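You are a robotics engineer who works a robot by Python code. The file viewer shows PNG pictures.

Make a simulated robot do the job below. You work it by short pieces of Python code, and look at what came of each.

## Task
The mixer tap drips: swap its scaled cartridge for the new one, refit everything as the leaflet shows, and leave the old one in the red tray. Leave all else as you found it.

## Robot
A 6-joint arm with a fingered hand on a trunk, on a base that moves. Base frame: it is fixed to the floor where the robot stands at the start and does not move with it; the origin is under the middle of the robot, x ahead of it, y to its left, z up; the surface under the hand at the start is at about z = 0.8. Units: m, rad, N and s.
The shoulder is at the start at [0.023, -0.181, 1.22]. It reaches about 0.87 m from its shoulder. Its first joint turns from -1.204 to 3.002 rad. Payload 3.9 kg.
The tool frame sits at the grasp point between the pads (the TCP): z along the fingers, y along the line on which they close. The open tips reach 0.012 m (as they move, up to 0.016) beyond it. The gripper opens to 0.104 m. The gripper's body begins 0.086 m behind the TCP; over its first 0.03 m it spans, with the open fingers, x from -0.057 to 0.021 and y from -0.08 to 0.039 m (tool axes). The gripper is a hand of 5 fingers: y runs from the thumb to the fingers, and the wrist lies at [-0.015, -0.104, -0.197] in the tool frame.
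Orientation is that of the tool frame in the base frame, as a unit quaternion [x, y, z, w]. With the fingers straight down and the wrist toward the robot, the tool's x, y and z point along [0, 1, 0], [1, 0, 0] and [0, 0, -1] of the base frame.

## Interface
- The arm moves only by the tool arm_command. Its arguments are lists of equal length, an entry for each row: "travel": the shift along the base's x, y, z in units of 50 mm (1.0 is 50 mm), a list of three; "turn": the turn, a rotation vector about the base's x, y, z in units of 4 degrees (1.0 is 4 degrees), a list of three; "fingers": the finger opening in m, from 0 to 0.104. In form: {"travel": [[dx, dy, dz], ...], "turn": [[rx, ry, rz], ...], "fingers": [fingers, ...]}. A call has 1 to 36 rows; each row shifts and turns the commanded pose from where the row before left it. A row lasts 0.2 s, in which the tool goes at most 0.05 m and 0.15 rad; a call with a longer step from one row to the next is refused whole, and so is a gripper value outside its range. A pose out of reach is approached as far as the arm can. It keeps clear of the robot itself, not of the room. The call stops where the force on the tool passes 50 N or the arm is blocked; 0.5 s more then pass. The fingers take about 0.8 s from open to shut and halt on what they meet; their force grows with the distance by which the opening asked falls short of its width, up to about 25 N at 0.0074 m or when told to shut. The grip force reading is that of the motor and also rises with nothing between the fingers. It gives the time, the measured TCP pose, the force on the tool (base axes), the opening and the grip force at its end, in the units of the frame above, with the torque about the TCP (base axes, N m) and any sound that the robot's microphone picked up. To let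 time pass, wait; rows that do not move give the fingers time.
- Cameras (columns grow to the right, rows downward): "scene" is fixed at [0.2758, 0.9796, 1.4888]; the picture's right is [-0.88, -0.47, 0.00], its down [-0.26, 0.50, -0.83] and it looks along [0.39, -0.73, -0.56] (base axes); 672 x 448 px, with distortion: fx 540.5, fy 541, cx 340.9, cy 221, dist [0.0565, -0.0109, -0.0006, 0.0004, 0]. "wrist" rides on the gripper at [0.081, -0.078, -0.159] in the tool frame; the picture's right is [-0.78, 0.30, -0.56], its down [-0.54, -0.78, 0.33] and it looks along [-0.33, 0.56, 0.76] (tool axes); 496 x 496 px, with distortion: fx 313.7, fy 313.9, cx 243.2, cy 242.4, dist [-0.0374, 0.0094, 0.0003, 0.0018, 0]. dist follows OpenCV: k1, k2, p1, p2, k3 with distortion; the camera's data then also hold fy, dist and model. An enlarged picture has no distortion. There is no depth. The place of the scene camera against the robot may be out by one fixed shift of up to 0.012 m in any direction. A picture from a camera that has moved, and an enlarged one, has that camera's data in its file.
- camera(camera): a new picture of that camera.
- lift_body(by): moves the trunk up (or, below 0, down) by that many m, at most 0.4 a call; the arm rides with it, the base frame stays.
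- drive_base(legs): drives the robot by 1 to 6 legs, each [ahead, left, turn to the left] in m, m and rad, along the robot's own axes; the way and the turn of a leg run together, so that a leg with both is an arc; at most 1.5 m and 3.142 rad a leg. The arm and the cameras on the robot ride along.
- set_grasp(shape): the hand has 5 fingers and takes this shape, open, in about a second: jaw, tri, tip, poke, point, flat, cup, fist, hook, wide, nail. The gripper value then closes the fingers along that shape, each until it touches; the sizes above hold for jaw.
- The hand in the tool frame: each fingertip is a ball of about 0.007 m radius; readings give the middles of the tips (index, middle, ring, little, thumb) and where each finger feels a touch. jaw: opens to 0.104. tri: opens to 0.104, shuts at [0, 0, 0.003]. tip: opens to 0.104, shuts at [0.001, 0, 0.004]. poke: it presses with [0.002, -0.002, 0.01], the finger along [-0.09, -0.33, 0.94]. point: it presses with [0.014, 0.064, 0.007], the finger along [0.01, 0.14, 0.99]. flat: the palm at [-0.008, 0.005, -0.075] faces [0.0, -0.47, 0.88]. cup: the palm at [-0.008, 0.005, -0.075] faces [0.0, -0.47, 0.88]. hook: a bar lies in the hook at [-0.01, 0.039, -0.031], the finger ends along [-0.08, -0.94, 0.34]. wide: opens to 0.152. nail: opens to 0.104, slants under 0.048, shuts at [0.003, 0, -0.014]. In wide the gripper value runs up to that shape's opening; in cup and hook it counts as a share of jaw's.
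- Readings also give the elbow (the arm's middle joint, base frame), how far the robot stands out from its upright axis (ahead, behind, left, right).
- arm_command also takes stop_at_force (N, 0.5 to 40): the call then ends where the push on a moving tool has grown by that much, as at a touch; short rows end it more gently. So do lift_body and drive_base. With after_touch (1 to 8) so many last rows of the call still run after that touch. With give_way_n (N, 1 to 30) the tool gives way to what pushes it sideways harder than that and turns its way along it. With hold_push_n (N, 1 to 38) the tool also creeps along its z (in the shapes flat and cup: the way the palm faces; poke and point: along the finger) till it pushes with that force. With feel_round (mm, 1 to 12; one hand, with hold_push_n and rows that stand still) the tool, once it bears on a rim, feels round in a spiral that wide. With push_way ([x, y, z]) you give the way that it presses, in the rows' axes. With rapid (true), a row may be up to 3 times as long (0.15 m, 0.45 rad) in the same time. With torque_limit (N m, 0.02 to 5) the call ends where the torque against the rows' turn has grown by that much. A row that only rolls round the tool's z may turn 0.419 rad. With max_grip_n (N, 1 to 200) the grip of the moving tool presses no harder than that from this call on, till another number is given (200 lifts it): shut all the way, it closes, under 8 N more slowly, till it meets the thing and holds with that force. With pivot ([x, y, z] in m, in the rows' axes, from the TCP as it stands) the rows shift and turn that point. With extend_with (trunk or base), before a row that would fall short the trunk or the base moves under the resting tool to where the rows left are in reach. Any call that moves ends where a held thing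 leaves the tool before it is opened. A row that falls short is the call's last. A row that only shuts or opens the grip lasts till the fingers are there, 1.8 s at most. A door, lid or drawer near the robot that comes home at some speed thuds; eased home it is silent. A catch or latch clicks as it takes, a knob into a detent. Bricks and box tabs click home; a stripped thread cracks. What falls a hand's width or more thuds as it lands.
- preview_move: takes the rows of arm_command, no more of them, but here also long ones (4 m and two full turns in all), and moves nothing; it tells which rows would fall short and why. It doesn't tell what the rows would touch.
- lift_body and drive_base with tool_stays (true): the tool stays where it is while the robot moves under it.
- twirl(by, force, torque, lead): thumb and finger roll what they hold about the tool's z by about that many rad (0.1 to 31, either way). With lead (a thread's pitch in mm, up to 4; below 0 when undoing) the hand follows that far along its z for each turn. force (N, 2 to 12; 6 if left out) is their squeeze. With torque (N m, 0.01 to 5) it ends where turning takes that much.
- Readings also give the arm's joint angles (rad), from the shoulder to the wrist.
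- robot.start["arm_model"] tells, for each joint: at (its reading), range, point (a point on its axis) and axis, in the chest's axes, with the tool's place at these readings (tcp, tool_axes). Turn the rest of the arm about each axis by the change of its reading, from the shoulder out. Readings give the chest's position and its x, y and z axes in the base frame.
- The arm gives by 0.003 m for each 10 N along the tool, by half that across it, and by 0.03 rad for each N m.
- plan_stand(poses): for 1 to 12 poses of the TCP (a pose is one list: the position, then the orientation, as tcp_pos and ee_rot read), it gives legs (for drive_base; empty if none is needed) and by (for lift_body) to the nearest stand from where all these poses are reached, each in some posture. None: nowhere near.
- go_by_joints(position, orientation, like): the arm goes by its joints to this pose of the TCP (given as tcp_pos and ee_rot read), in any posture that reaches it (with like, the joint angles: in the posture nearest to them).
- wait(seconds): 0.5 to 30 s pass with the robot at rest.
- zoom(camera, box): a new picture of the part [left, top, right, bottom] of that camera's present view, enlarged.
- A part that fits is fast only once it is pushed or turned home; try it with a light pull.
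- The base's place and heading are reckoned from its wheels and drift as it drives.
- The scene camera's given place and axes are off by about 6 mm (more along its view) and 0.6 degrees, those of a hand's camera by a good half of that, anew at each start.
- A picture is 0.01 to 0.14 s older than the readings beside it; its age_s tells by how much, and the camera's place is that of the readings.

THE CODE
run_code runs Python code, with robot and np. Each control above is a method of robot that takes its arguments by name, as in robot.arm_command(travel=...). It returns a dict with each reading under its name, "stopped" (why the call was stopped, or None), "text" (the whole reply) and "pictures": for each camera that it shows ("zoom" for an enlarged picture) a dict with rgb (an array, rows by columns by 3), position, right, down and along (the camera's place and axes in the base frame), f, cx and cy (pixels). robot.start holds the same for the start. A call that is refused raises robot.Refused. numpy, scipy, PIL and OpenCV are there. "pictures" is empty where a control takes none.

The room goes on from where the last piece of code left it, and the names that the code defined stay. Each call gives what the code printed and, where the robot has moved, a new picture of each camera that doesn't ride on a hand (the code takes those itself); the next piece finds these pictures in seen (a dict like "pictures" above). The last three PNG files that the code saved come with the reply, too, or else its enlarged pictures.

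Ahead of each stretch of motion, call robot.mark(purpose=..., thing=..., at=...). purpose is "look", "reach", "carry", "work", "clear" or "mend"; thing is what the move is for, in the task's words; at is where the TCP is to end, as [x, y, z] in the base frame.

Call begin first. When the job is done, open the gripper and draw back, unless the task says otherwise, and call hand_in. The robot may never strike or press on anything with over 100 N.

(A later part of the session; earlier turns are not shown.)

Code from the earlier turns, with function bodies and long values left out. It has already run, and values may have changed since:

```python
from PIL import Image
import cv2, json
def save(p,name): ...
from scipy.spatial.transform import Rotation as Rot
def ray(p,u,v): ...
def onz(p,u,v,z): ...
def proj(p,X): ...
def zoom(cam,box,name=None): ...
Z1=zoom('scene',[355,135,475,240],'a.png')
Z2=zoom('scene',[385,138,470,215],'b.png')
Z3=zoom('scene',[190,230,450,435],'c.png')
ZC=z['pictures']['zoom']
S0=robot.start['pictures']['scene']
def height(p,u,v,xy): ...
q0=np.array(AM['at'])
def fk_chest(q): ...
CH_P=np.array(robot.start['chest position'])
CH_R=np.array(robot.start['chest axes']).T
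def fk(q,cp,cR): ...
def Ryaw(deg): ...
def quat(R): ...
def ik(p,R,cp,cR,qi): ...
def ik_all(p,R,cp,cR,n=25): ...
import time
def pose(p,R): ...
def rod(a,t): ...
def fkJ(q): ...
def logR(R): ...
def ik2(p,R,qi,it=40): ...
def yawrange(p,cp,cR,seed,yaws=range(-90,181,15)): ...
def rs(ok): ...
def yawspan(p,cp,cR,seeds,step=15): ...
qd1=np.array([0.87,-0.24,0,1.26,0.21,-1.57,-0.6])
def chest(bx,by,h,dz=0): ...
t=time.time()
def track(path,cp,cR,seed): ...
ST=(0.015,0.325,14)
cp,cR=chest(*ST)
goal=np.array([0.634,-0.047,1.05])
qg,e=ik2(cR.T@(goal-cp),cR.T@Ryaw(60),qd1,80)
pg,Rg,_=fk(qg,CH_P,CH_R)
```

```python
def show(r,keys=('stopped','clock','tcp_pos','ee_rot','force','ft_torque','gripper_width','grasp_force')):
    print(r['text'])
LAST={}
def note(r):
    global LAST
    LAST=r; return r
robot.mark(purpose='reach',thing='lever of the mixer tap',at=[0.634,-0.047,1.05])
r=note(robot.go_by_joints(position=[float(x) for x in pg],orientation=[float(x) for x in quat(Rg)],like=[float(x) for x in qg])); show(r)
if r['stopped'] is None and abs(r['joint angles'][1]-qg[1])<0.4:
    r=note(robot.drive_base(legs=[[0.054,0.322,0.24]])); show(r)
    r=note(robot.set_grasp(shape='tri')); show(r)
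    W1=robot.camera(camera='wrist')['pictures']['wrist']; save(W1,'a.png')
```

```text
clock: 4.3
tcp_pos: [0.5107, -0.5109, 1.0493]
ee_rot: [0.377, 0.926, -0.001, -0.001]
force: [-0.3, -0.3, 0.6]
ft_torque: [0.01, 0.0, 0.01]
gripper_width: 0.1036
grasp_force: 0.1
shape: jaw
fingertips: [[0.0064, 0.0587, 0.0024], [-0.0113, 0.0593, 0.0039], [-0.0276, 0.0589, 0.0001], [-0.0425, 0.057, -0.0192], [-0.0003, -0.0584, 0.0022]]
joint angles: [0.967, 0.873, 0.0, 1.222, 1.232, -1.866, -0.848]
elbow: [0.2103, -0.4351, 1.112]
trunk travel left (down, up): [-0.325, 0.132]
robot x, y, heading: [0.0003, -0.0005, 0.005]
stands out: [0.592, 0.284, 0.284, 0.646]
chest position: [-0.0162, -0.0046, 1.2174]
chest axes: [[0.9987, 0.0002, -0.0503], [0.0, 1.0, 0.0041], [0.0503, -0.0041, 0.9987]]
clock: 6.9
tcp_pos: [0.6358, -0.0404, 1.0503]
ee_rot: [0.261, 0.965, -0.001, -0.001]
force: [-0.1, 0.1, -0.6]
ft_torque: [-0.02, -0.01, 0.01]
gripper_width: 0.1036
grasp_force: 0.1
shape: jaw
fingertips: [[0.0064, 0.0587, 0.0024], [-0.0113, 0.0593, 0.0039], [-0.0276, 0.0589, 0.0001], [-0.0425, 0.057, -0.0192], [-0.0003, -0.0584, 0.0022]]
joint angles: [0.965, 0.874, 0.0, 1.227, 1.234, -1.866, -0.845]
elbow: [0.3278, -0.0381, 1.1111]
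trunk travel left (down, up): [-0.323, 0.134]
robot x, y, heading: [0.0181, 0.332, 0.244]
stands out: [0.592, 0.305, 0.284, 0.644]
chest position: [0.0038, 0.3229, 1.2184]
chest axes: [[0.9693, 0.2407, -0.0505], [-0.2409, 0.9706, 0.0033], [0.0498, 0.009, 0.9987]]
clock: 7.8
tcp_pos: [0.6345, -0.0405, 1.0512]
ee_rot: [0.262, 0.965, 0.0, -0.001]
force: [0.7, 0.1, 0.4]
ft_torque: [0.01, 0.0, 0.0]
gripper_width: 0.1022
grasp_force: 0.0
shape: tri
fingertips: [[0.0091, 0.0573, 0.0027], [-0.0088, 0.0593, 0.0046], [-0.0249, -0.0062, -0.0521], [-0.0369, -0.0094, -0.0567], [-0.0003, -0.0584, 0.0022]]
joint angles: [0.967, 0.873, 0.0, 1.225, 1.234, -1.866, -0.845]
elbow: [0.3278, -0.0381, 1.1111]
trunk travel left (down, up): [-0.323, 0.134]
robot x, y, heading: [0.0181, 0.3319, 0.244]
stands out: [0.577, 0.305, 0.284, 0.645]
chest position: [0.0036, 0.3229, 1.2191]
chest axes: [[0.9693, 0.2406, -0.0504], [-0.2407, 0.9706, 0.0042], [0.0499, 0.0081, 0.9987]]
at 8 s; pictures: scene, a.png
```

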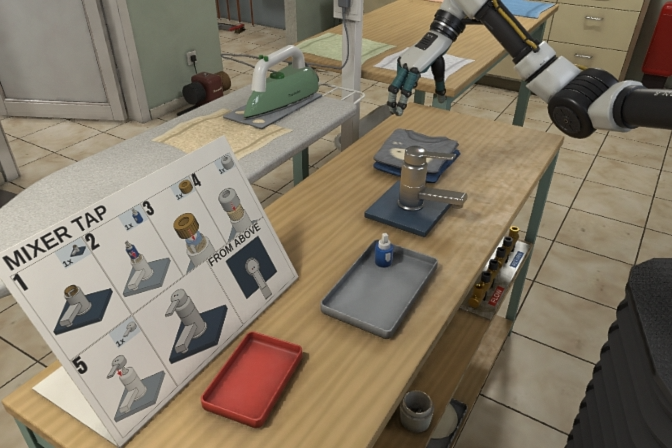

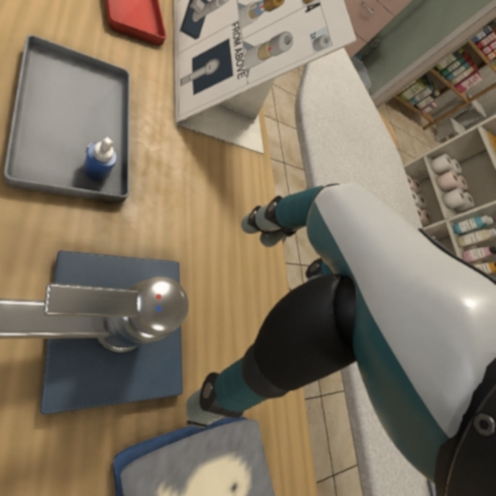

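```python
WZ1=zoom('wrist',[20,235,210,425],'a.png')
WZ2=zoom('wrist',[0,20,200,220],'b.png')
SZ1=zoom('scene',[360,55,480,175],'c.png')
for p in (WZ1,WZ2,SZ1): print({k:v for k,v in p.items() if k!='rgb'},p['rgb'].shape)
def toolR(r): return Rot.from_quat(r['ee_rot']).as_matrix()
def tips(r): return np.array(r['tcp_pos'])+np.array(r['fingertips'])@toolR(r).T
print(proj(SZ1,tips(LAST)));print(proj(W1,tips(LAST)))
```

```text
{'position': array([ 0.5255, -0.0675,  1.2111]), 'right': array([ 0.8206, -0.1358,  0.5551]), 'down': array([ 0.0691, -0.9406, -0.3322]), 'along': array([ 0.5673,  0.3109, -0.7625]), 'f': 789.8, 'cx': 579.5, 'cy': 21.2, 'age_s': 0.022} (496, 496, 3)
{'position': array([ 0.5255, -0.0675,  1.2111]), 'right': array([ 0.8206, -0.1358,  0.5551]), 'down': array([ 0.0691, -0.9406, -0.3322]), 'along': array([ 0.5673,  0.3109, -0.7625]), 'f': 743.2, 'cx': 598.4, 'cy': 547.2, 'age_s': 0.022} (496, 496, 3)
{'position': array([0.2758, 0.9796, 1.4888]), 'right': array([-0.8836, -0.4683,  0.    ]), 'down': array([-0.2627,  0.4956, -0.8279]), 'along': array([ 0.3877, -0.7315, -0.5609]), 'f': 2031.3, 'cx': 40.1, 'cy': 619.7, 'age_s': 0.018} (448, 672, 3)
[[255.604  224.7964]
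 [232.8699 217.7618]
 [316.9251  86.7137]
 [308.6825  71.3254]
 [409.1422 175.6266]]
[[250.949  223.8065]
 [268.8479 236.2449]
 [329.6773 314.2531]
 [352.0553 329.4742]
 [202.2782 399.2825]]
at 8 s; pictures: a.png, b.png, c.png
```

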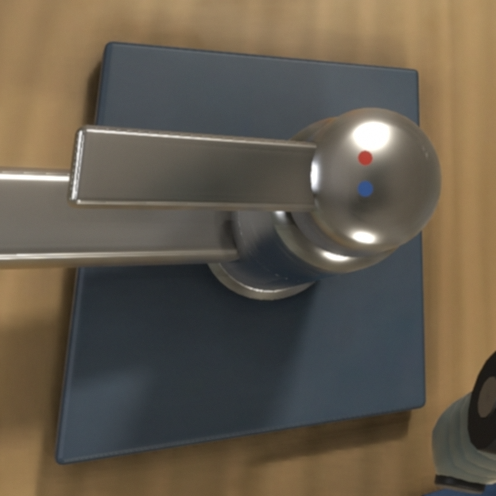

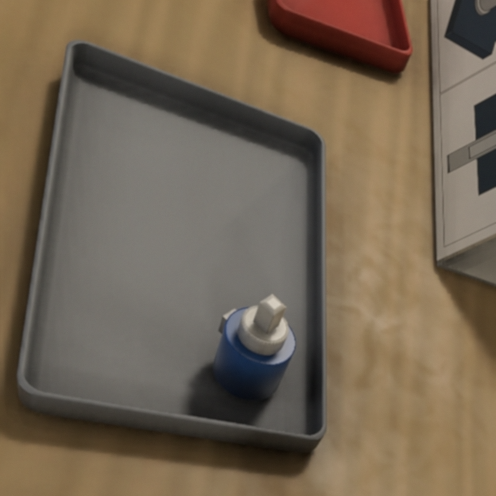

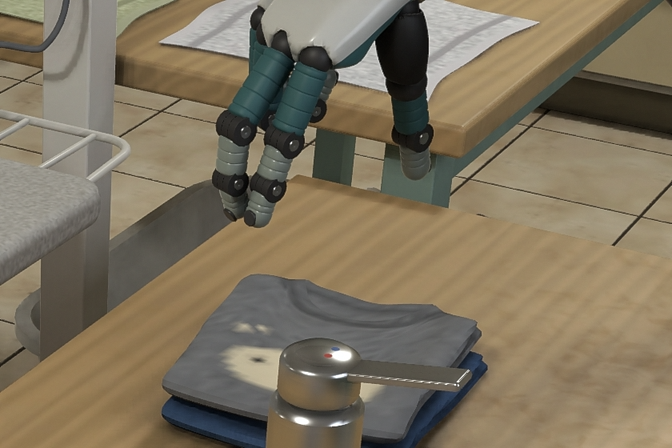

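```python
def tri(*rays):
    A=np.zeros((3,3));b=np.zeros(3)
    for o,d in rays:
        M=np.eye(3)-np.outer(d,d);A+=M;b+=M@o
    X=np.linalg.solve(A,b)
    return X,[float(np.linalg.norm(np.cross(X-o,d))) for o,d in rays]
SOFF=-(0.0017*np.array(S0['right'])-0.0055*np.array(S0['down']))
def sc(p):
    q=dict(p);q['position']=np.array(p['position'])+SOFF;return q
pairs=dict(red=((Z2,279,73),(WZ1,365.5,157.5)),blue=((Z2,290,62.5),(WZ1,366,189)),
 pA=((Z1,121,327),(WZ1,418,69)),pB=((Z1,381,415),(WZ1,106,42)),pC=((Z1,263,194),(WZ1,425,406)),
 stem=((ZC,336,83),(WZ2,273,304)),tray=((Z3,494,224),(WZ2,70,42)),tray2=((Z3,595,63),(WZ2,21,388)),ltip=((Z2,481,112),(WZ1,81,129)))
for n,(a,b) in pairs.items(): print(n,*tri(ray(sc(a[0]),*a[1:]),ray(*b)))
def crop(p,box,s=4):
    im=Image.fromarray(p['rgb']).crop(box);return im.resize((im.width*s,im.height*s),Image.BICUBIC)
WT=zoom('wrist',[225,185,315,275],'a.png');WT2=zoom('wrist',[165,355,255,445],'b.png')
print(proj(WT,tips(LAST)[:2]),proj(WT2,tips(LAST)[4]),WT['f']*0.007/0.22,WT2['f']*0.007/0.18)
WH=zoom('wrist',[115,262,200,347],'c.png')
```

```text
red [ 0.6197 -0.0188  0.9573] [0.0008369312496133411, 0.0008369312496134609]
blue [ 0.6194 -0.0292  0.9571] [0.0008189613185137617, 0.0008189613185139205]
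pA [0.7049 0.0567 0.8175] [0.0019185679832967842, 0.0019185679832966246]
pB [0.5556 0.0648 0.8157] [0.002536416630067245, 0.002536416630067372]
pC [ 0.6963 -0.1138  0.8144] [0.0014791482638406362, 0.0014791482638408834]
stem [0.5977 0.1883 0.874 ] [0.002533039889734981, 0.0025330398897349432]
tray [0.5011 0.3712 0.8215] [0.0020922409621550644, 0.0020922409621549716]
tray2 [0.4989 0.1471 0.8225] [0.002933845015666055, 0.0029338450156662726]
ltip [ 0.5396 -0.0101  0.9648] [0.001609317761812787, 0.0016093177618128687]
[[142.91   214.2912]
 [241.335  282.6667]] [[208.0271 241.7119]] 54.895909090909086 65.14277777777778
at 8 s; pictures: a.png, b.png, c.png
```

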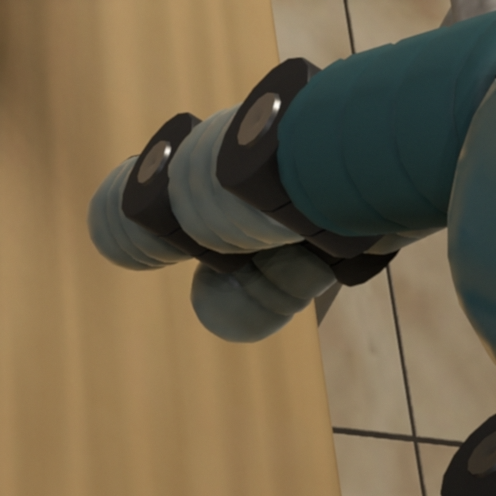

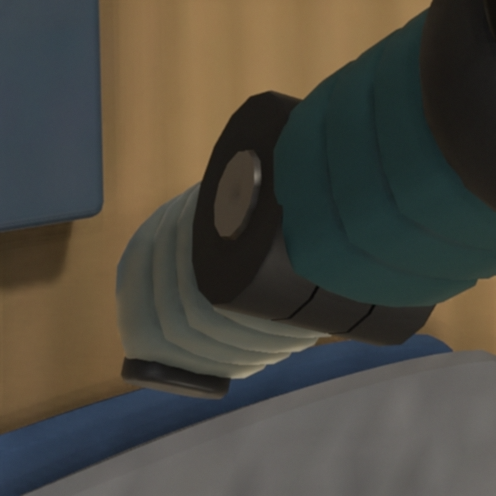

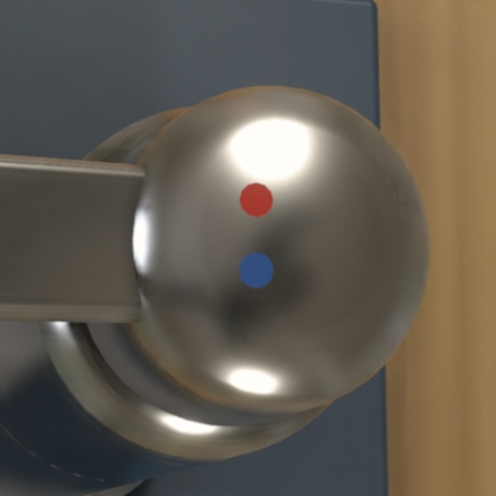

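```python
def fitcirc(P):
    P=np.array(P)[:,:2];A=np.c_[2*P,np.ones(len(P))];s=np.linalg.lstsq(A,(P**2).sum(1),rcond=None)[0]
    r=np.sqrt(s[2]+s[0]**2+s[1]**2);return s[:2],r,np.linalg.norm(P-s[:2],axis=1)-r
for zz in (0.949,0.952,0.955):
    print(zz,fitcirc([onz(WH,u,v,zz) for u,v in [(430,245),(275,86),(385,139),(385,353),(412,180),(415,305),(330,98),(220,95)]]))
for zz in (0.817,):
    print('flange',fitcirc([onz(WZ1,u,v,zz) for u,v in [(208,265),(225,288),(245,297),(265,300),(290,296),(315,282)]]))
    P=[onz(WZ1,u,v,0.815) for u,v in [(106,42),(418,69),(425,406),(57,463)]];print(np.array(P),np.mean(P,0))
print('lever',[onz(WZ1,u,v,0.964) for u,v in [(81,129),(73,202)]],[onz(WZ1,u,v,0.952) for u,v in [(315,144),(313,206)]])
print('spout',[onz(WZ1,u,v,0.865) for u,v in [(0,173),(68,175),(0,258),(235,252)]])
print('tray',np.array([onz(WZ2,u,v,0.82) for u,v in [(70,40),(325,135),(323,442),(17,392)]]))
```

```text
0.949 (array([ 0.6254, -0.0236]), np.float64(0.02361097354593338), array([ 0.0005,  0.    , -0.0002, -0.0001, -0.0001, -0.0001, -0.    ,  0.0001]))
0.952 (array([ 0.6243, -0.0241]), np.float64(0.023340722036441976), array([ 0.0005,  0.    , -0.0002, -0.0001, -0.0001, -0.0001, -0.    ,  0.0001]))
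0.955 (array([ 0.6231, -0.0246]), np.float64(0.023070470526950618), array([ 0.0005,  0.    , -0.0002, -0.0001, -0.0001, -0.0001, -0.    ,  0.0001]))
flange (array([ 0.6246, -0.0249]), np.float64(0.03130916984442576), array([-0.0002,  0.0004, -0.0001, -0.0002, -0.0001,  0.0001]))
[[ 0.5532  0.0644  0.815 ]
 [ 0.7039  0.057   0.815 ]
 [ 0.6944 -0.1138  0.815 ]
 [ 0.5445 -0.1053  0.815 ]] [ 0.624  -0.0244  0.815 ]
lever [array([ 0.538 , -0.0103,  0.964 ]), array([ 0.5373, -0.0297,  0.964 ])] [array([ 0.6041, -0.0131,  0.952 ]), array([ 0.6028, -0.033 ,  0.952 ])]
spout [array([ 0.5195, -0.003 ,  0.865 ]), array([ 0.5399, -0.0046,  0.865 ]), array([ 0.5217, -0.0325,  0.865 ]), array([ 0.5976, -0.0376,  0.865 ])]
tray [[0.4989 0.3736 0.82  ]
 [0.639  0.3736 0.82  ]
 [0.6331 0.1424 0.82  ]
 [0.4946 0.1453 0.82  ]]
at 8 s; pictures: none, as the robot has not moved
```

```python
from scipy.interpolate import PchipInterpolator
TAP=np.array([0.6243,-0.0243])
FING=0.104
def cur(): return np.array(LAST['tcp_pos']),toolR(LAST)
def yaw_of(R): return float(np.degrees(np.arctan2(R[1,1],R[0,1])))
def rows(keys,v=0.04,w=7.5,ease=True,nmin=1):
    """keys: (pos,yaw or R,fingers). smooth path from the present pose"""
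    p0,Rc=cur();P=[p0];RV=[np.zeros(3)];F=[FING]
    for p,y,f in keys:
        R=Ryaw(y) if np.isscalar(y) else y
        P.append(np.array(p,float));RV.append(Rot.from_matrix(R@Rc.T).as_rotvec());F.append(F[-1] if f is None else f)
    P=np.array(P);RV=np.array(RV)
    d=np.maximum(np.maximum(np.linalg.norm(np.diff(P,axis=0),axis=1)/v,np.degrees(np.linalg.norm(np.diff(RV,axis=0),axis=1))/w),0.05)
    s=np.r_[0,np.cumsum(d)]
    f=PchipInterpolator(s,np.c_[P,RV,F])
    n=max(int(np.ceil(s[-1]))+(2 if ease else 0),nmin)
    while True:
        wt=np.ones(n)
        if ease and n>=4: wt[0]=0.5;wt[-1]=0.3;wt[-2]=0.65
        X=f(np.r_[0,np.cumsum(wt)/wt.sum()*s[-1]].clip(0,s[-1]))
        tr=np.diff(X[:,:3],axis=0)
        Rs=Rot.from_rotvec(X[:,3:6]);tu=(Rs[1:]*Rs[:-1].inv()).as_rotvec()
        if np.linalg.norm(tr,axis=1).max()<0.0495 and np.linalg.norm(tu,axis=1).max()<0.148:break
        n+=1
    return dict(travel=(tr/0.05).tolist(),turn=(np.degrees(tu)/4).tolist(),fingers=[float(np.clip(x,0,0.104)) for x in X[1:,6]])
def brief(r):
    R=toolR(r)
    print('t',r['clock'],'stop',r['stopped'],'tcp',r['tcp_pos'],'yaw %.1f'%yaw_of(R),'tilt',np.degrees(R[:2,2]).round(2),'F',r['force'],'T',r['ft_torque'],'w',r['gripper_width'],'g',r['grasp_force'])
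    base={'stopped','clock','tcp_pos','ee_rot','force','ft_torque','gripper_width','grasp_force','shape','joint angles','elbow','trunk travel left (down, up)','robot x, y, heading','stands out','chest position','chest axes','fingertips'}
    for l in r['text'].split('\n'):
        if l.split(':')[0] not in base: print('   ',l)
def cmd(rw,**kw):
    global FING
    r=note(robot.arm_command(**rw,**kw));FING=rw['fingers'][-1];brief(r);return r
def go(keys,v=0.04,w=7.5,ease=True,nmin=1,**kw): return cmd(rows(keys,v,w,ease,nmin),**kw)
def prev(keys,**kw):
    r=robot.preview_move(**rows(keys,**kw));print('preview:',r['text'])
def grip(f,n=1,**kw): return cmd(dict(travel=[[0,0,0]]*n,turn=[[0,0,0]]*n,fingers=[f]*n),**kw)
def wcam(name=None):
    p=robot.camera(camera='wrist')['pictures']['wrist']
    if name: save(p,name)
    return p
K=[((*TAP,0.99),60,0.08),((*TAP,0.944),60,0.072)]
prev(K,v=0.03)
robot.mark(purpose='reach',thing='lever of the mixer tap',at=[*map(float,TAP),0.944])
r=go(K,v=0.03)
print(r['fingertips'],r['joint angles'])
W2=wcam('a.png');WH2=zoom('wrist',[160,220,320,380],'b.png');SZ=zoom('scene',[370,115,470,215],'c.png')
```

```text
preview: every row is in reach
fingertips at the last pose, as now bent (base frame): [[0.646, 0.03, 0.94], [0.662, 0.022, 0.939], [0.643, -0.043, 0.995], [0.653, -0.051, 1.0], [0.596, -0.076, 0.941]]
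t 9.6 stop None tcp [0.6241, -0.0242, 0.9425] yaw 60.1 tilt [-0.14 -0.08] F [-0.2, 0.0, -0.8] T [-0.01, -0.01, 0.02] w 0.0708 g 0.0
    joints allow a turn about the tool's z of: [2.618, -0.698]
[[0.0093, 0.0425, 0.0037], [-0.0091, 0.0431, 0.0042], [-0.0254, -0.0065, -0.0556], [-0.0362, -0.0085, -0.0622], [0.0003, -0.0437, 0.0023]] [0.658, 0.885, 0.0, 1.318, 1.312, -1.627, -0.887]
at 10 s; pictures: scene, a.png, b.png, c.png
```

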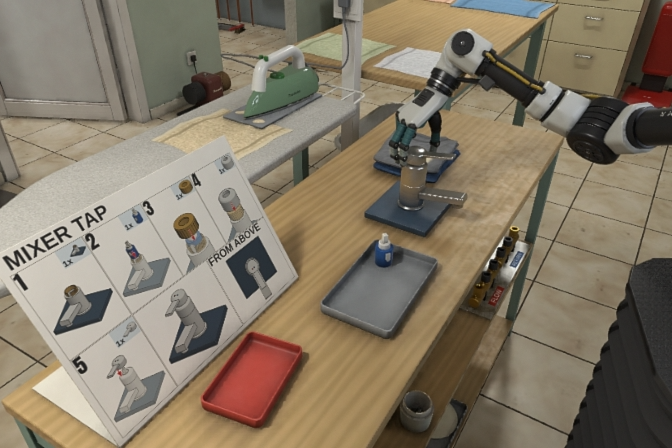

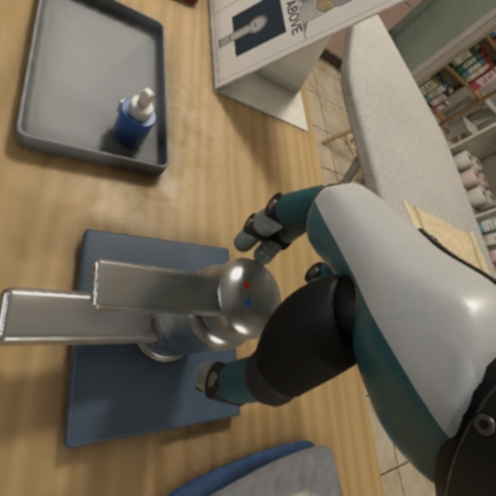

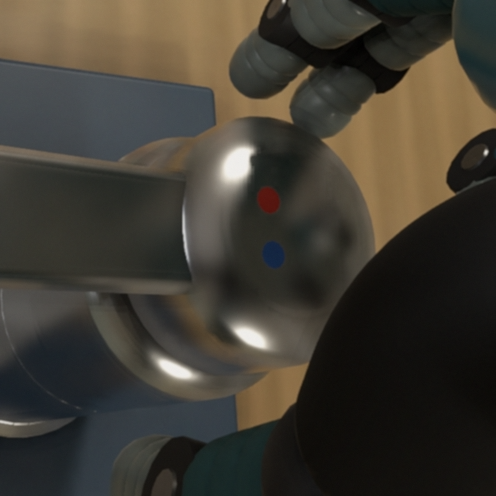

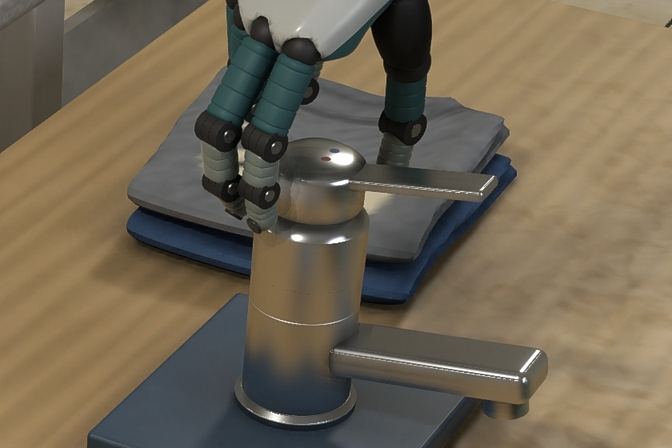

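```python
def blob(p,mask):
    m=mask(p['rgb'].astype(int));n,lab,st,ce=cv2.connectedComponentsWithStats(m.astype(np.uint8));k=1+np.argmax(st[1:,4]);return ce[k]
red=lambda a:(a[...,0]>a[...,1]*2.2)&(a[...,0]>60)
blue=lambda a:(a[...,2]>a[...,0]*2.0)&(a[...,2]>45)&(a[...,2]>a[...,1]*1.45)
for nm,m in (('red',red),('blue',blue)):
    a,b=blob(WH,m),blob(WH2,m);print(nm,a,b,tri(ray(WH,*a),ray(WH2,*b)))
for zz in (0.949,0.952,0.955):
    print(zz,fitcirc([onz(WH2,u,v,zz) for u,v in [(262,117),(300,127),(335,155),(360,190),(374,235),(225,124),(305,361)]]))
for a,b in [((106,42),(85,229)),((57,463),(65,445))]: print(tri(ray(WZ1,*a),ray(W2,*b)))
print(tri(ray(WZ1,418,69),ray(WH2,213,88)))
print(tri(ray(WZ2,273,304),ray(W2,147,93)))
print(tips(LAST), proj(SZ,tips(LAST)),proj(sc(SZ),tips(LAST)))
```

```text
red [255.7242 199.9424] [268.1548 199.7381] (array([ 0.6179, -0.0192,  0.9594]), [0.00030943558467350085, 0.00030943558467348025])
blue [255.8877 269.9145] [272.9784 254.2782] (array([ 0.6175, -0.0292,  0.9591]), [0.00030538708563863074, 0.0003053870856386294])
0.949 (array([ 0.6272, -0.0235]), np.float64(0.024186954012612456), array([-0.    , -0.    , -0.0003,  0.0001,  0.0001,  0.0001, -0.0001]))
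0.952 (array([ 0.625 , -0.0241]), np.float64(0.023711456882617), array([-0.    , -0.    , -0.0003,  0.0001,  0.0001,  0.0001, -0.0001]))
0.955 (array([ 0.6228, -0.0246]), np.float64(0.023235959752619405), array([-0.    , -0.    , -0.0003,  0.0001,  0.0001,  0.0001, -0.0001]))
(array([0.5525, 0.0609, 0.8252]), [6.320337484460617e-05, 6.32033748444325e-05])
(array([ 0.5459, -0.1068,  0.7949]), [0.0005877474687949477, 0.0005877474687948474])
(array([0.7025, 0.056 , 0.8183]), [4.605165324007812e-05, 4.6051653240000975e-05])
(array([0.5967, 0.1928, 0.8668]), [5.787098593768586e-05, 5.7870985937705033e-05])
[[ 0.6372  0.0173  0.9387]
 [ 0.6535  0.0086  0.9382]
 [ 0.643  -0.0424  0.9981]
 [ 0.6514 -0.0495  1.0047]
 [ 0.602  -0.0619  0.9403]] [[258.1989 229.3237]
 [233.6414 215.1121]
 [302.8349  64.5661]
 [293.0607  43.0061]
 [386.6916 174.5501]] [[261.7836 217.725 ]
 [237.1864 203.642 ]
 [306.3808  53.0929]
 [296.5922  31.5795]
 [390.1462 163.3723]]
at 10 s; pictures: none, as the robot has not moved
```

```python
robot.mark(purpose='reach',thing='lever of the mixer tap',at=[0.6238,-0.0244,0.945])
r=go([((0.6238,-0.0244,0.945),60,0.058)],ease=False)
r=grip(0.0)
print(r['fingertips']);T3=tips(r)[[0,1,4]];print(T3,fitcirc(T3))
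```

```text
t 10.2 stop None tcp [0.6241, -0.0254, 0.9449] yaw 60.1 tilt [-0.14 -0.08] F [0.4, -0.1, -0.2] T [-0.01, -0.02, 0.01] w 0.0578 g 0.1
    joints allow a turn about the tool's z of: [2.618, -0.698]
t 12.2 stop None tcp [0.6237, -0.0253, 0.9446] yaw 60.2 tilt [-0.17 -0.19] F [-1.8, 0.7, -0.2] T [0.01, 0.04, 0.03] w 0.0391 g 25.3
    mean force: [-0.29, 0.42, -0.17]
    touch: [[0.0076, 0.025, 0.0036], [-0.0086, 0.0255, 0.0023], -, -, [0.0003, -0.02, 0.0027]]
    joints allow a turn about the tool's z of: [2.618, -0.698]
[[0.0096, 0.0291, 0.0041], [-0.009, 0.0297, 0.0023], [-0.0242, -0.007, -0.062], [-0.036, -0.007, -0.0684], [0.0, -0.0251, 0.0025]]
[[ 0.6298  0.0047  0.9404]
 [ 0.6463 -0.004   0.9422]
 [ 0.6112 -0.0471  0.9422]] (array([ 0.6256, -0.023 ]), np.float64(0.02805233057088958), array([0., 0., 0.]))
at 12 s; pictures: scene
```

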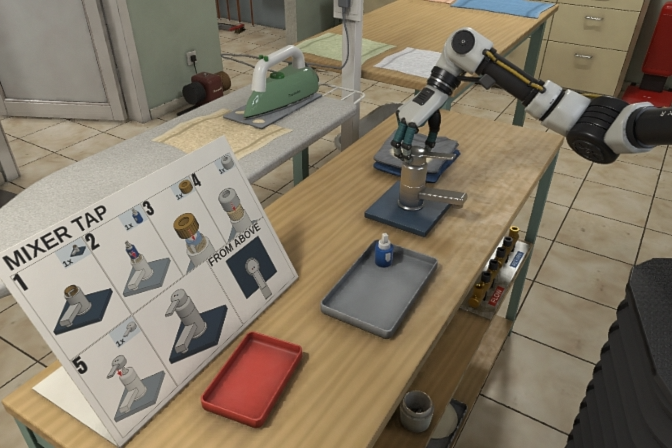

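```python
REC={}
def rec(name):
    REC[name]=dict(r=LAST,w=wcam(),z=zoom('wrist',[160,220,320,380]));return REC[name]
rec('lever_seat')
p,R=cur()
robot.mark(purpose='work',thing='lever: pull off the stem',at=[float(p[0]),float(p[1]),float(p[2]+0.03)])
r=go([(p+[0,0,0.03],R,0.0)],v=0.005,ease=False,stop_at_force=30)
print(r['fingertips'])
wcam('a.png');SZ=zoom('scene',[370,105,470,205],'b.png')
```

```text
t 14.0 stop None tcp [0.6246, -0.0242, 0.9753] yaw 59.9 tilt [ 0.05 -0.25] F [-0.4, 0.0, -0.6] T [0.01, 0.01, -0.01] w 0.0363 g 25.2
    touch: [[0.0055, 0.0206, 0.0046], [-0.0087, 0.0272, 0.0037], -, -, [-0.0006, -0.0202, 0.0029]]
    joints allow a turn about the tool's z of: [2.443, -0.349]
    heard: pop
[[0.0093, 0.0245, 0.0046], [-0.0102, 0.0314, 0.0036], [-0.0254, -0.0045, -0.0648], [-0.0372, -0.0051, -0.0697], [0.0005, -0.024, 0.0024]]
at 14 s; pictures: scene, a.png, b.png
```

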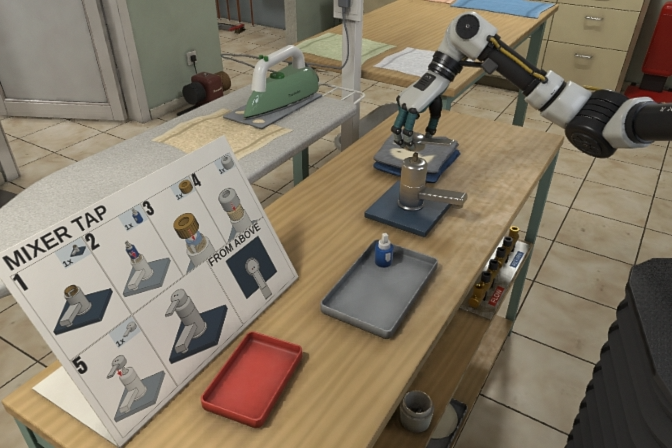

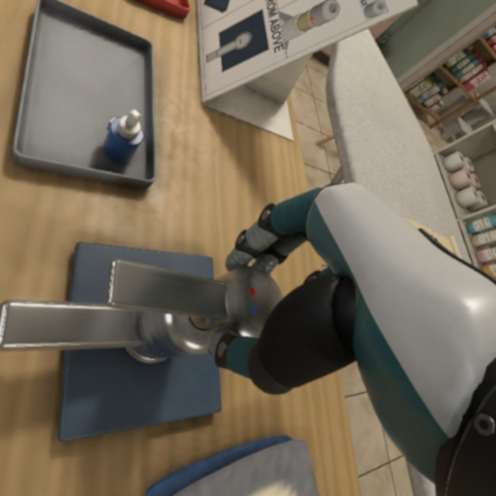

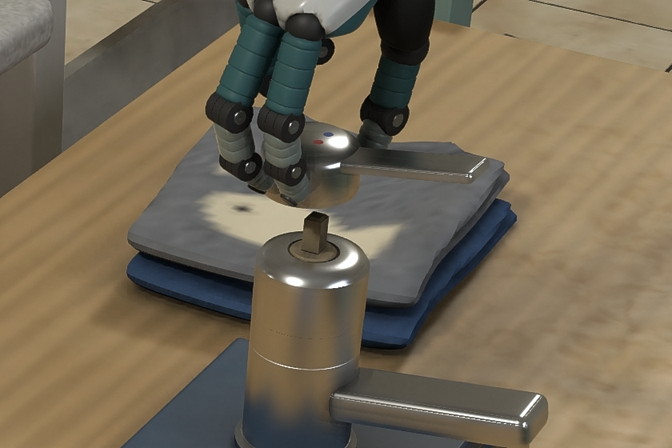

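```python
def intool(r):
    T=np.array(r['fingertips'])[[0,1,4]];return fitcirc(T)[:2]
print(intool(LAST))
L0=zoom('wrist',[160,220,320,380]);
p,R=cur()
K=[((p[0]-0.003,p[1]+0.04,0.992),58,0),((0.59,0.2,0.965),42,0),((0.570,0.322,0.875),30,0),((0.569,0.328,0.836),30,0)]
prev(K)
robot.mark(purpose='carry',thing='lever to the grey tray',at=[0.569,0.328,0.818])
r=go(K)
print(intool(r))
wcam('a.png');SZ=zoom('scene',[300,220,450,350],'b.png')
```

```text
(array([-0.0093,  0.0028]), np.float64(0.02857972890385858))
preview: would fall short: row 11, 12, 13 (row 11: the arm would meet the robot's body; short by 0.008 m and 0.0 rad; another posture of the arm reaches the last pose; with extend_with the robot looks for a place from which the rows are in reach)
fingertips at the last pose, as now bent (base frame): [[0.586, 0.348, 0.832], [0.601, 0.335, 0.832], [0.577, 0.303, 0.901], [0.583, 0.293, 0.906], [0.548, 0.317, 0.833]]
t 16.7 stop None tcp [0.5723, 0.3181, 0.8773] yaw 30.5 tilt [0.27 0.24] F [-0.5, -1.0, -0.7] T [0.01, 0.01, 0.03] w 0.0358 g 24.7
    touch: [[0.0064, 0.0201, 0.0037], [-0.0091, 0.027, 0.0045], -, -, [-0.0006, -0.0189, 0.0031]]
    out of reach, approached as far as the arm can: row 11 (row 11: the arm would meet the robot's body; short by 0.01 m and 0.0 rad)
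    joints allow a turn about the tool's z of: [0.0, -1.222]
(array([-0.0084,  0.0028]), np.float64(0.028000060533274113))
at 17 s; pictures: scene, a.png, b.png
```

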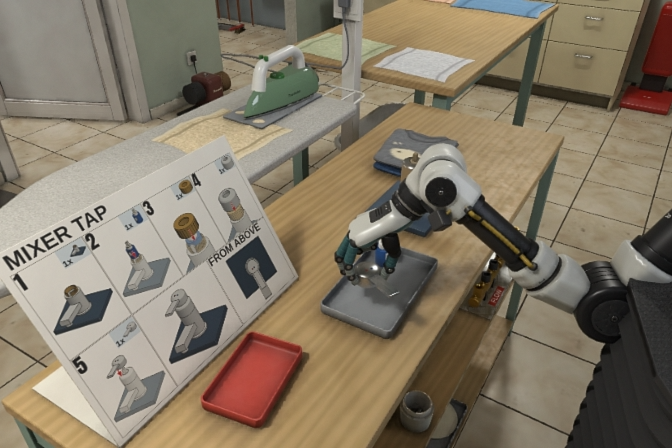

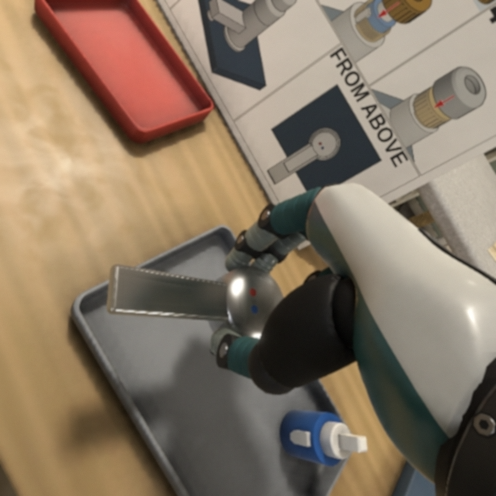

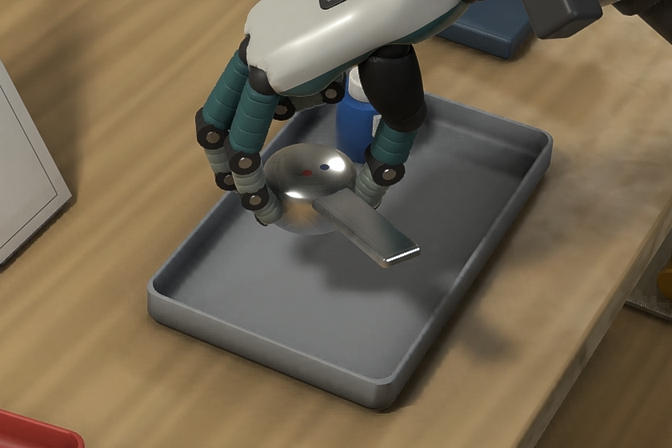

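```python
WC1=zoom('wrist',[272,388,376,492],'a.png'); print(LAST['joint angles'],LAST['elbow'])
def ok(keys,**kw):
    t=robot.preview_move(**rows(keys,**kw))['text'].split('\n')[0]
    return 'ok' if t.startswith('every row') else t[:150]
for (x,y,yw) in [(0.572,0.318,40),(0.572,0.318,50),(0.572,0.31,35),(0.572,0.31,45),(0.58,0.31,30)]:
    print(x,y,yw,ok([((x,y,0.85),yw,0),((x,y,0.812),yw,0)]))
for (x,y,z,yw) in [(0.567,0.25,0.812,20),(0.567,0.25,0.812,0),(0.597,0.19,0.84,0),(0.597,0.19,0.84,-20),(0.58,0.1,0.84,20)]:
    print(x,y,yw,ok([((x,y,0.9),yw,0),((x,y,z),yw,0)]))
for (x,y,z,yw) in [(0.66,0.51,0.85,50),(0.66,0.51,0.85,65),(0.66,0.51,0.85,35),(0.69,0.52,0.85,50)]:
    print(x,y,yw,ok([((0.62,0.35,0.9),yw,0),((x,y,0.88),yw,0),((x,y,z),yw,0)]))
Wn=wcam()
print(np.array([onz(Wn,u,v,0.82) for u,v in [(137,137),(214,107),(36,8)]]))
```

```text
[0.436, -0.194, 0.0, 1.833, -0.016, -1.592, -0.279] [0.2138, 0.2542, 0.9254]
0.572 0.318 40 ok
0.572 0.318 50 ok
0.572 0.31 35 ok
0.572 0.31 45 ok
0.58 0.31 30 ok
0.567 0.25 20 ok
0.567 0.25 0 ok
0.597 0.19 0 ok
0.597 0.19 -20 ok
0.58 0.1 20 ok
0.66 0.51 50 would fall short: row 8, 9 (row 8: the arm would meet the robot's body; short by 0.015 m and 0.0 rad; another posture of the arm reaches the last pose
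0.66 0.51 65 ok
0.66 0.51 35 would fall short: row 4, 5, 6, 7 (row 4: the arm would meet the robot's body; short by 0.007 m and 0.0 rad; no clear posture reaches the last pose fro
0.69 0.52 50 ok
[[0.6074 0.4694 0.82  ]
 [0.709  0.4846 0.82  ]
 [0.5877 0.5971 0.82  ]]
at 17 s; pictures: scene, a.png
```

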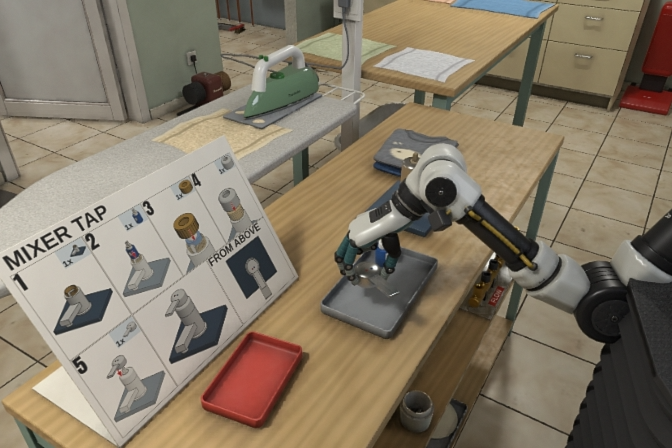

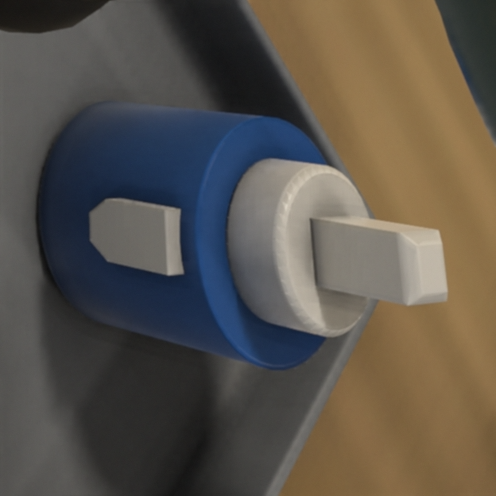

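```python
def gop(keys,v=0.04,w=7.5,ease=True,nmin=1,**kw):
    s=ok(keys,v=v,w=w,ease=ease,nmin=nmin)
    if s!='ok': raise RuntimeError(s)
    return go(keys,v,w,ease,nmin,**kw)
robot.mark(purpose='carry',thing='lever to the grey tray',at=[0.570,0.317,0.817])
r=gop([((0.570,0.317,0.85),42,0),((0.570,0.317,0.828),42,0)],v=0.025)
r=gop([((0.570,0.317,0.808),42,0)],v=0.003,ease=False,stop_at_force=3)
print(intool(r));SZ=zoom('scene',[320,240,430,340],'b.png')
```

```text
t 18.1 stop None tcp [0.5677, 0.3164, 0.8298] yaw 41.8 tilt [-0.36  0.04] F [0.1, 0.4, -0.3] T [0.02, -0.04, 0.02] w 0.0358 g 24.5
    touch: [[0.0065, 0.0209, 0.004], [-0.0088, 0.0269, 0.0044], -, -, [-0.0011, -0.0186, 0.0034]]
    joints allow a turn about the tool's z of: [0.175, -1.222]
t 19.9 stop stopped in row 6: the force on the tool changed by as much as was asked; the commanded pose now lies on the row's line, as far along as the tool got tcp [0.5692, 0.3179, 0.8207] yaw 41.8 tilt [ 0.21 -0.09] F [-0.1, 0.6, 0.6] T [0.02, 0.0, 0.04] w 0.036 g 24.9
    touch: [[0.0065, 0.0208, 0.004], [-0.0091, 0.0269, 0.0043], -, -, [0.0004, -0.0201, 0.0035]]
    joints allow a turn about the tool's z of: [0.175, -1.396]
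    stopped in row 6: the force on the tool changed by as much as was asked; the commanded pose now lies on the row's line, as far along as the tool got
(array([-0.007 ,  0.0024]), np.float64(0.027430144250249068))
at 20 s; pictures: scene, b.png
```

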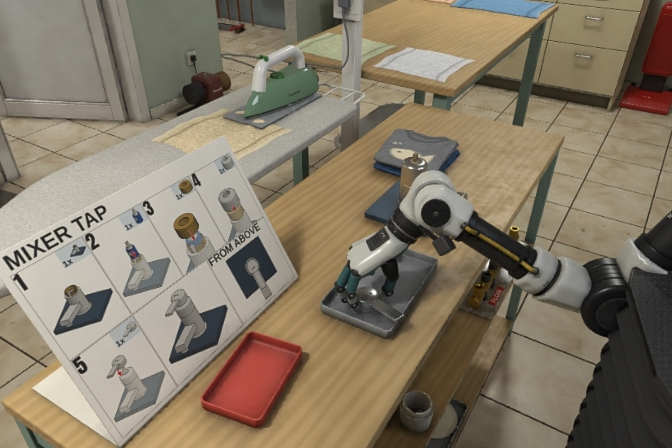

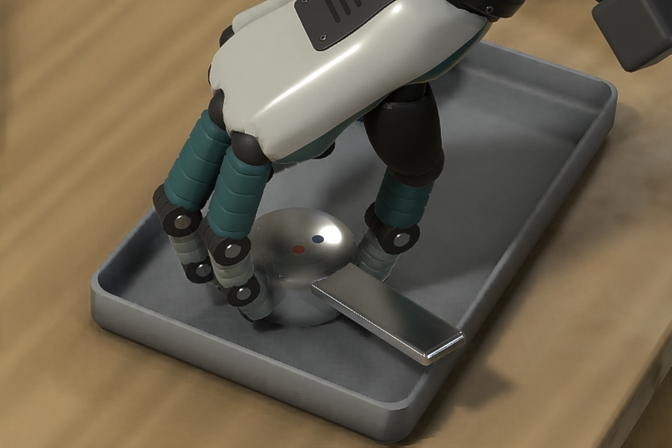

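```python
rec('lever_down')
TAP=np.array([0.6252,-0.0232])
def at(xy,z,yaw,off=(0,0.002)):
    """TCP place that puts tool point off over xy"""
    R=Ryaw(yaw);d=R@np.array([off[0],off[1],0]);return np.array([xy[0]-d[0],xy[1]-d[1],z])
p,R=cur()
robot.mark(purpose='clear',thing='lever in the grey tray',at=[float(p[0]),float(p[1]),0.87])
r=grip(0.062)
LD=rec('lever_rest'); save(LD['w'],'c.png')
robot.mark(purpose='reach',thing='shroud of the mixer tap',at=[0.624,-0.025,0.91])
r=gop([((p[0],p[1]-0.002,0.865),42,0.064),((0.59,0.2,0.96),42,0.075),((0.62,0.01,0.99),42,0.082),(at(TAP,0.96,42),42,0.082),(at(TAP,0.91,42),42,0.078)])
print(r['fingertips'])
W3=wcam('a.png');WH3=zoom('wrist',[160,220,320,380],'b.png')
```

```text
t 21.4 stop None tcp [0.5693, 0.3178, 0.8207] yaw 41.8 tilt [ 0.06 -0.15] F [-0.3, 0.2, 0.1] T [-0.03, 0.02, 0.01] w 0.0609 g 0.1
    mean force: [-0.24, 0.11, -0.09]
    joints allow a turn about the tool's z of: [0.175, -1.396]
t 25.0 stop None tcp [0.624, -0.0259, 0.9097] yaw 42.4 tilt [ 0.06 -0.15] F [-0.1, 0.2, 0.5] T [-0.01, 0.0, 0.02] w 0.0767 g 0.1
    joints allow a turn about the tool's z of: [2.618, -0.873]
[[0.0093, 0.0459, 0.0039], [-0.0082, 0.0477, 0.004], [-0.0247, -0.0063, -0.0555], [-0.037, -0.0077, -0.0607], [0.0003, -0.0477, 0.0031]]
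at 25 s; pictures: scene, c.png, a.png, b.png
```

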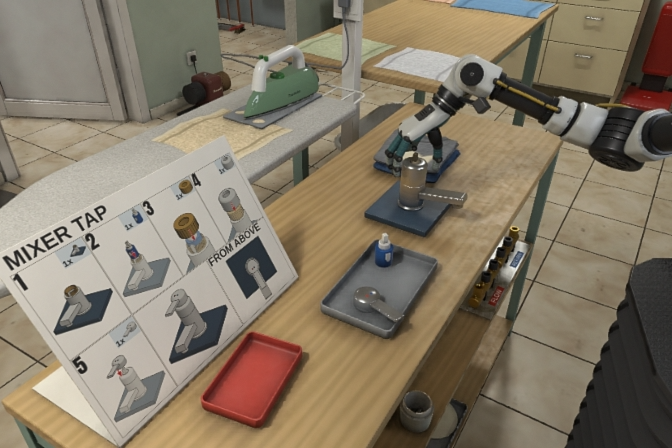

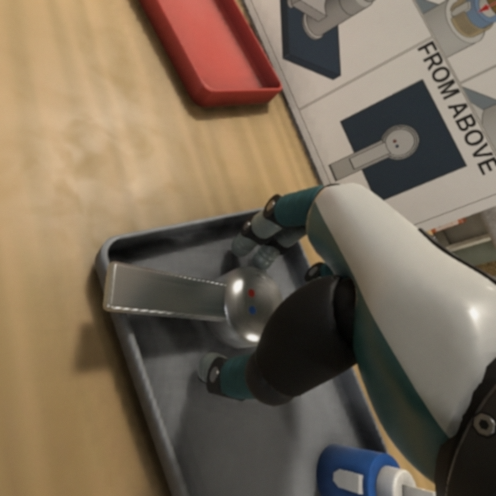

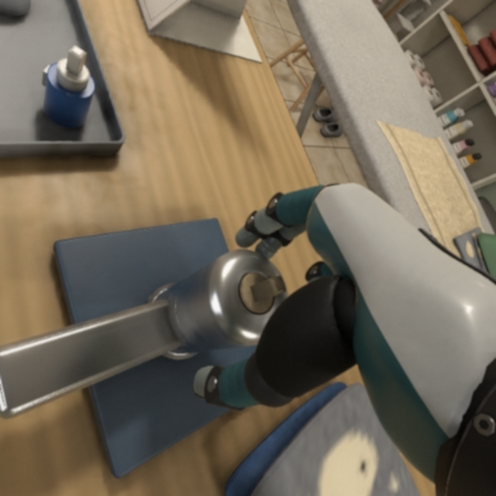

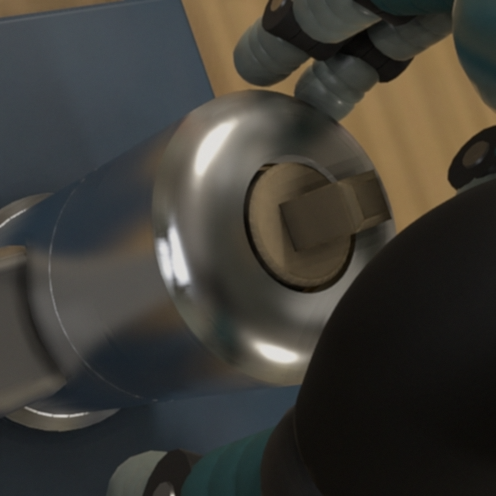

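```python
robot.mark(purpose='reach',thing='shroud of the mixer tap',at=[0.624,-0.025,0.91])
r=grip(0.0)
def centre(r):
    c,rad=intool(r);return (np.array(r['tcp_pos'])+toolR(r)@np.array([c[0],c[1],0.003])).round(4),c.round(4),round(rad,4)
print(centre(r));rec('shroud_seat')
p,R=cur()
robot.mark(purpose='work',thing='shroud: pull off',at=[float(p[0]),float(p[1]),float(p[2]+0.02)])
r=go([(p+[0,0,0.02],R,0.0)],v=0.005,ease=False,stop_at_force=22)
print(centre(r))
wcam('a.png');SZ=zoom('scene',[370,115,470,215],'b.png')
```

```text
t 26.9 stop None tcp [0.6249, -0.0241, 0.9115] yaw 42.4 tilt [ 0.06 -0.15] F [1.1, 1.4, 0.2] T [-0.02, 0.01, 0.0] w 0.0448 g 24.2
    mean force: [0.54, 0.51, -0.13]
    touch: [[0.0075, 0.0289, 0.0042], [-0.0072, 0.0283, 0.0042], -, -, [-0.0005, -0.025, 0.0026]]
    joints allow a turn about the tool's z of: [2.618, -0.873]
(array([ 0.6267, -0.0234,  0.9085]), array([-0.0007,  0.0018]), np.float64(0.0317))
t 28.5 stop None tcp [0.624, -0.0251, 0.9299] yaw 42.4 tilt [ 0.06 -0.15] F [0.5, -0.2, -0.8] T [0.02, 0.01, -0.03] w 0.0435 g 25.1
    touch: [[0.0077, 0.0288, 0.0039], [-0.0072, 0.0291, 0.0046], -, -, [0.0008, -0.0252, 0.0037]]
    joints allow a turn about the tool's z of: [2.443, -0.873]
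    heard: pop
(array([ 0.625 , -0.0222,  0.9269]), array([0.0015, 0.0027]), np.float64(0.0315))
at 28 s; pictures: scene, a.png, b.png
```

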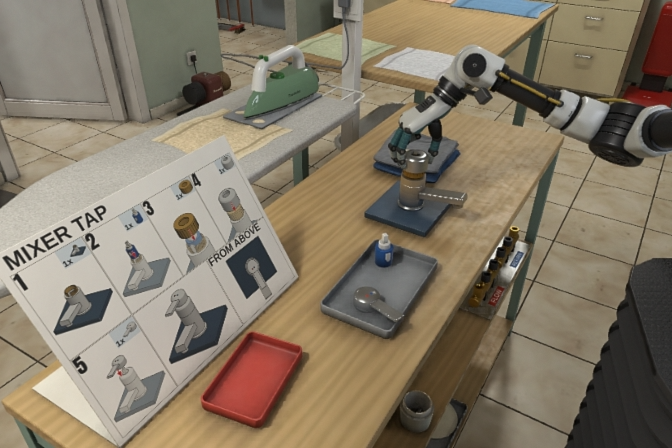

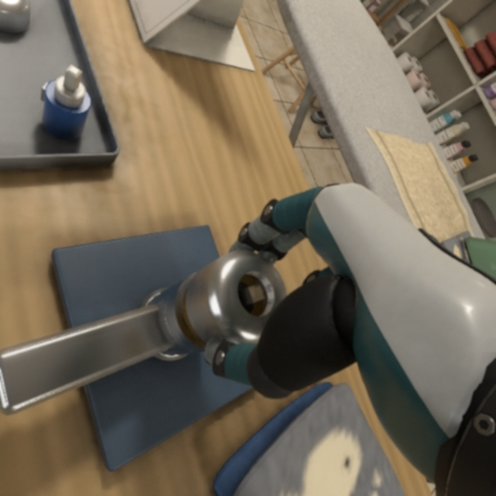

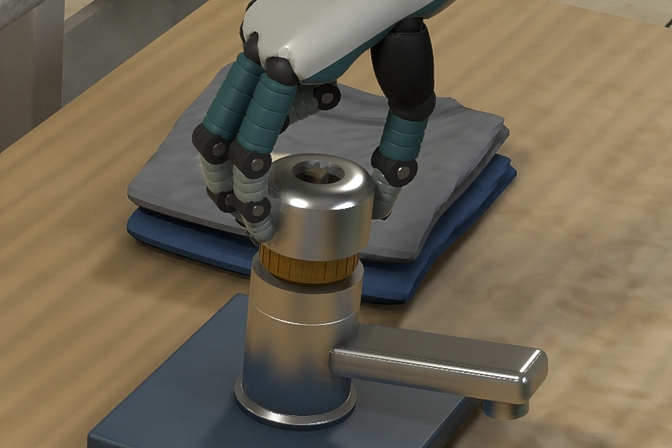

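```python
p,R=cur()
SH=np.array([0.567,0.248])
robot.mark(purpose='carry',thing='shroud to the grey tray',at=[0.565,0.248,0.828])
r=gop([(p+[0,0,0.045],R,0),(p+[-0.002,0.012,0.064],41,0),((0.585,0.15,0.975),22,0),(at(SH,0.90,8),8,0),(at(SH,0.839,8),8,0)])
r=gop([(at(SH,0.815,8),8,0)],v=0.003,ease=False,stop_at_force=3)
print(centre(r))
wcam('a.png');SZ=zoom('scene',[320,220,440,340],'b.png');SN=zoom('scene',[380,135,455,210],'c.png')
```

```text
t 31.4 stop None tcp [0.5654, 0.2482, 0.8357] yaw 7.9 tilt [0.08 0.09] F [0.1, 0.2, -1.0] T [-0.01, 0.0, 0.0] w 0.0433 g 24.7
    touch: [[0.0077, 0.029, 0.0042], [-0.0069, 0.0284, 0.0041], -, -, [-0.0005, -0.0252, 0.0031]]
    joints allow a turn about the tool's z of: [0.175, -1.745]
t 33.6 stop stopped in row 7: the force on the tool changed by as much as was asked; the commanded pose now lies on the row's line, as far along as the tool got tcp [0.5646, 0.2471, 0.8195] yaw 7.9 tilt [0.08 0.09] F [-0.8, 0.0, -0.1] T [0.01, -0.01, 0.0] w 0.043 g 25.2
    touch: [[0.0078, 0.0285, 0.0035], [-0.0071, 0.0294, 0.0046], -, -, [0.0004, -0.0245, 0.0031]]
    joints allow a turn about the tool's z of: [0.175, -1.745]
    stopped in row 7: the force on the tool changed by as much as was asked; the commanded pose now lies on the row's line, as far along as the tool got
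(array([0.5671, 0.2466, 0.8165]), array([-0.0009,  0.0024]), np.float64(0.0312))
at 34 s; pictures: scene, a.png, b.png, c.png
```

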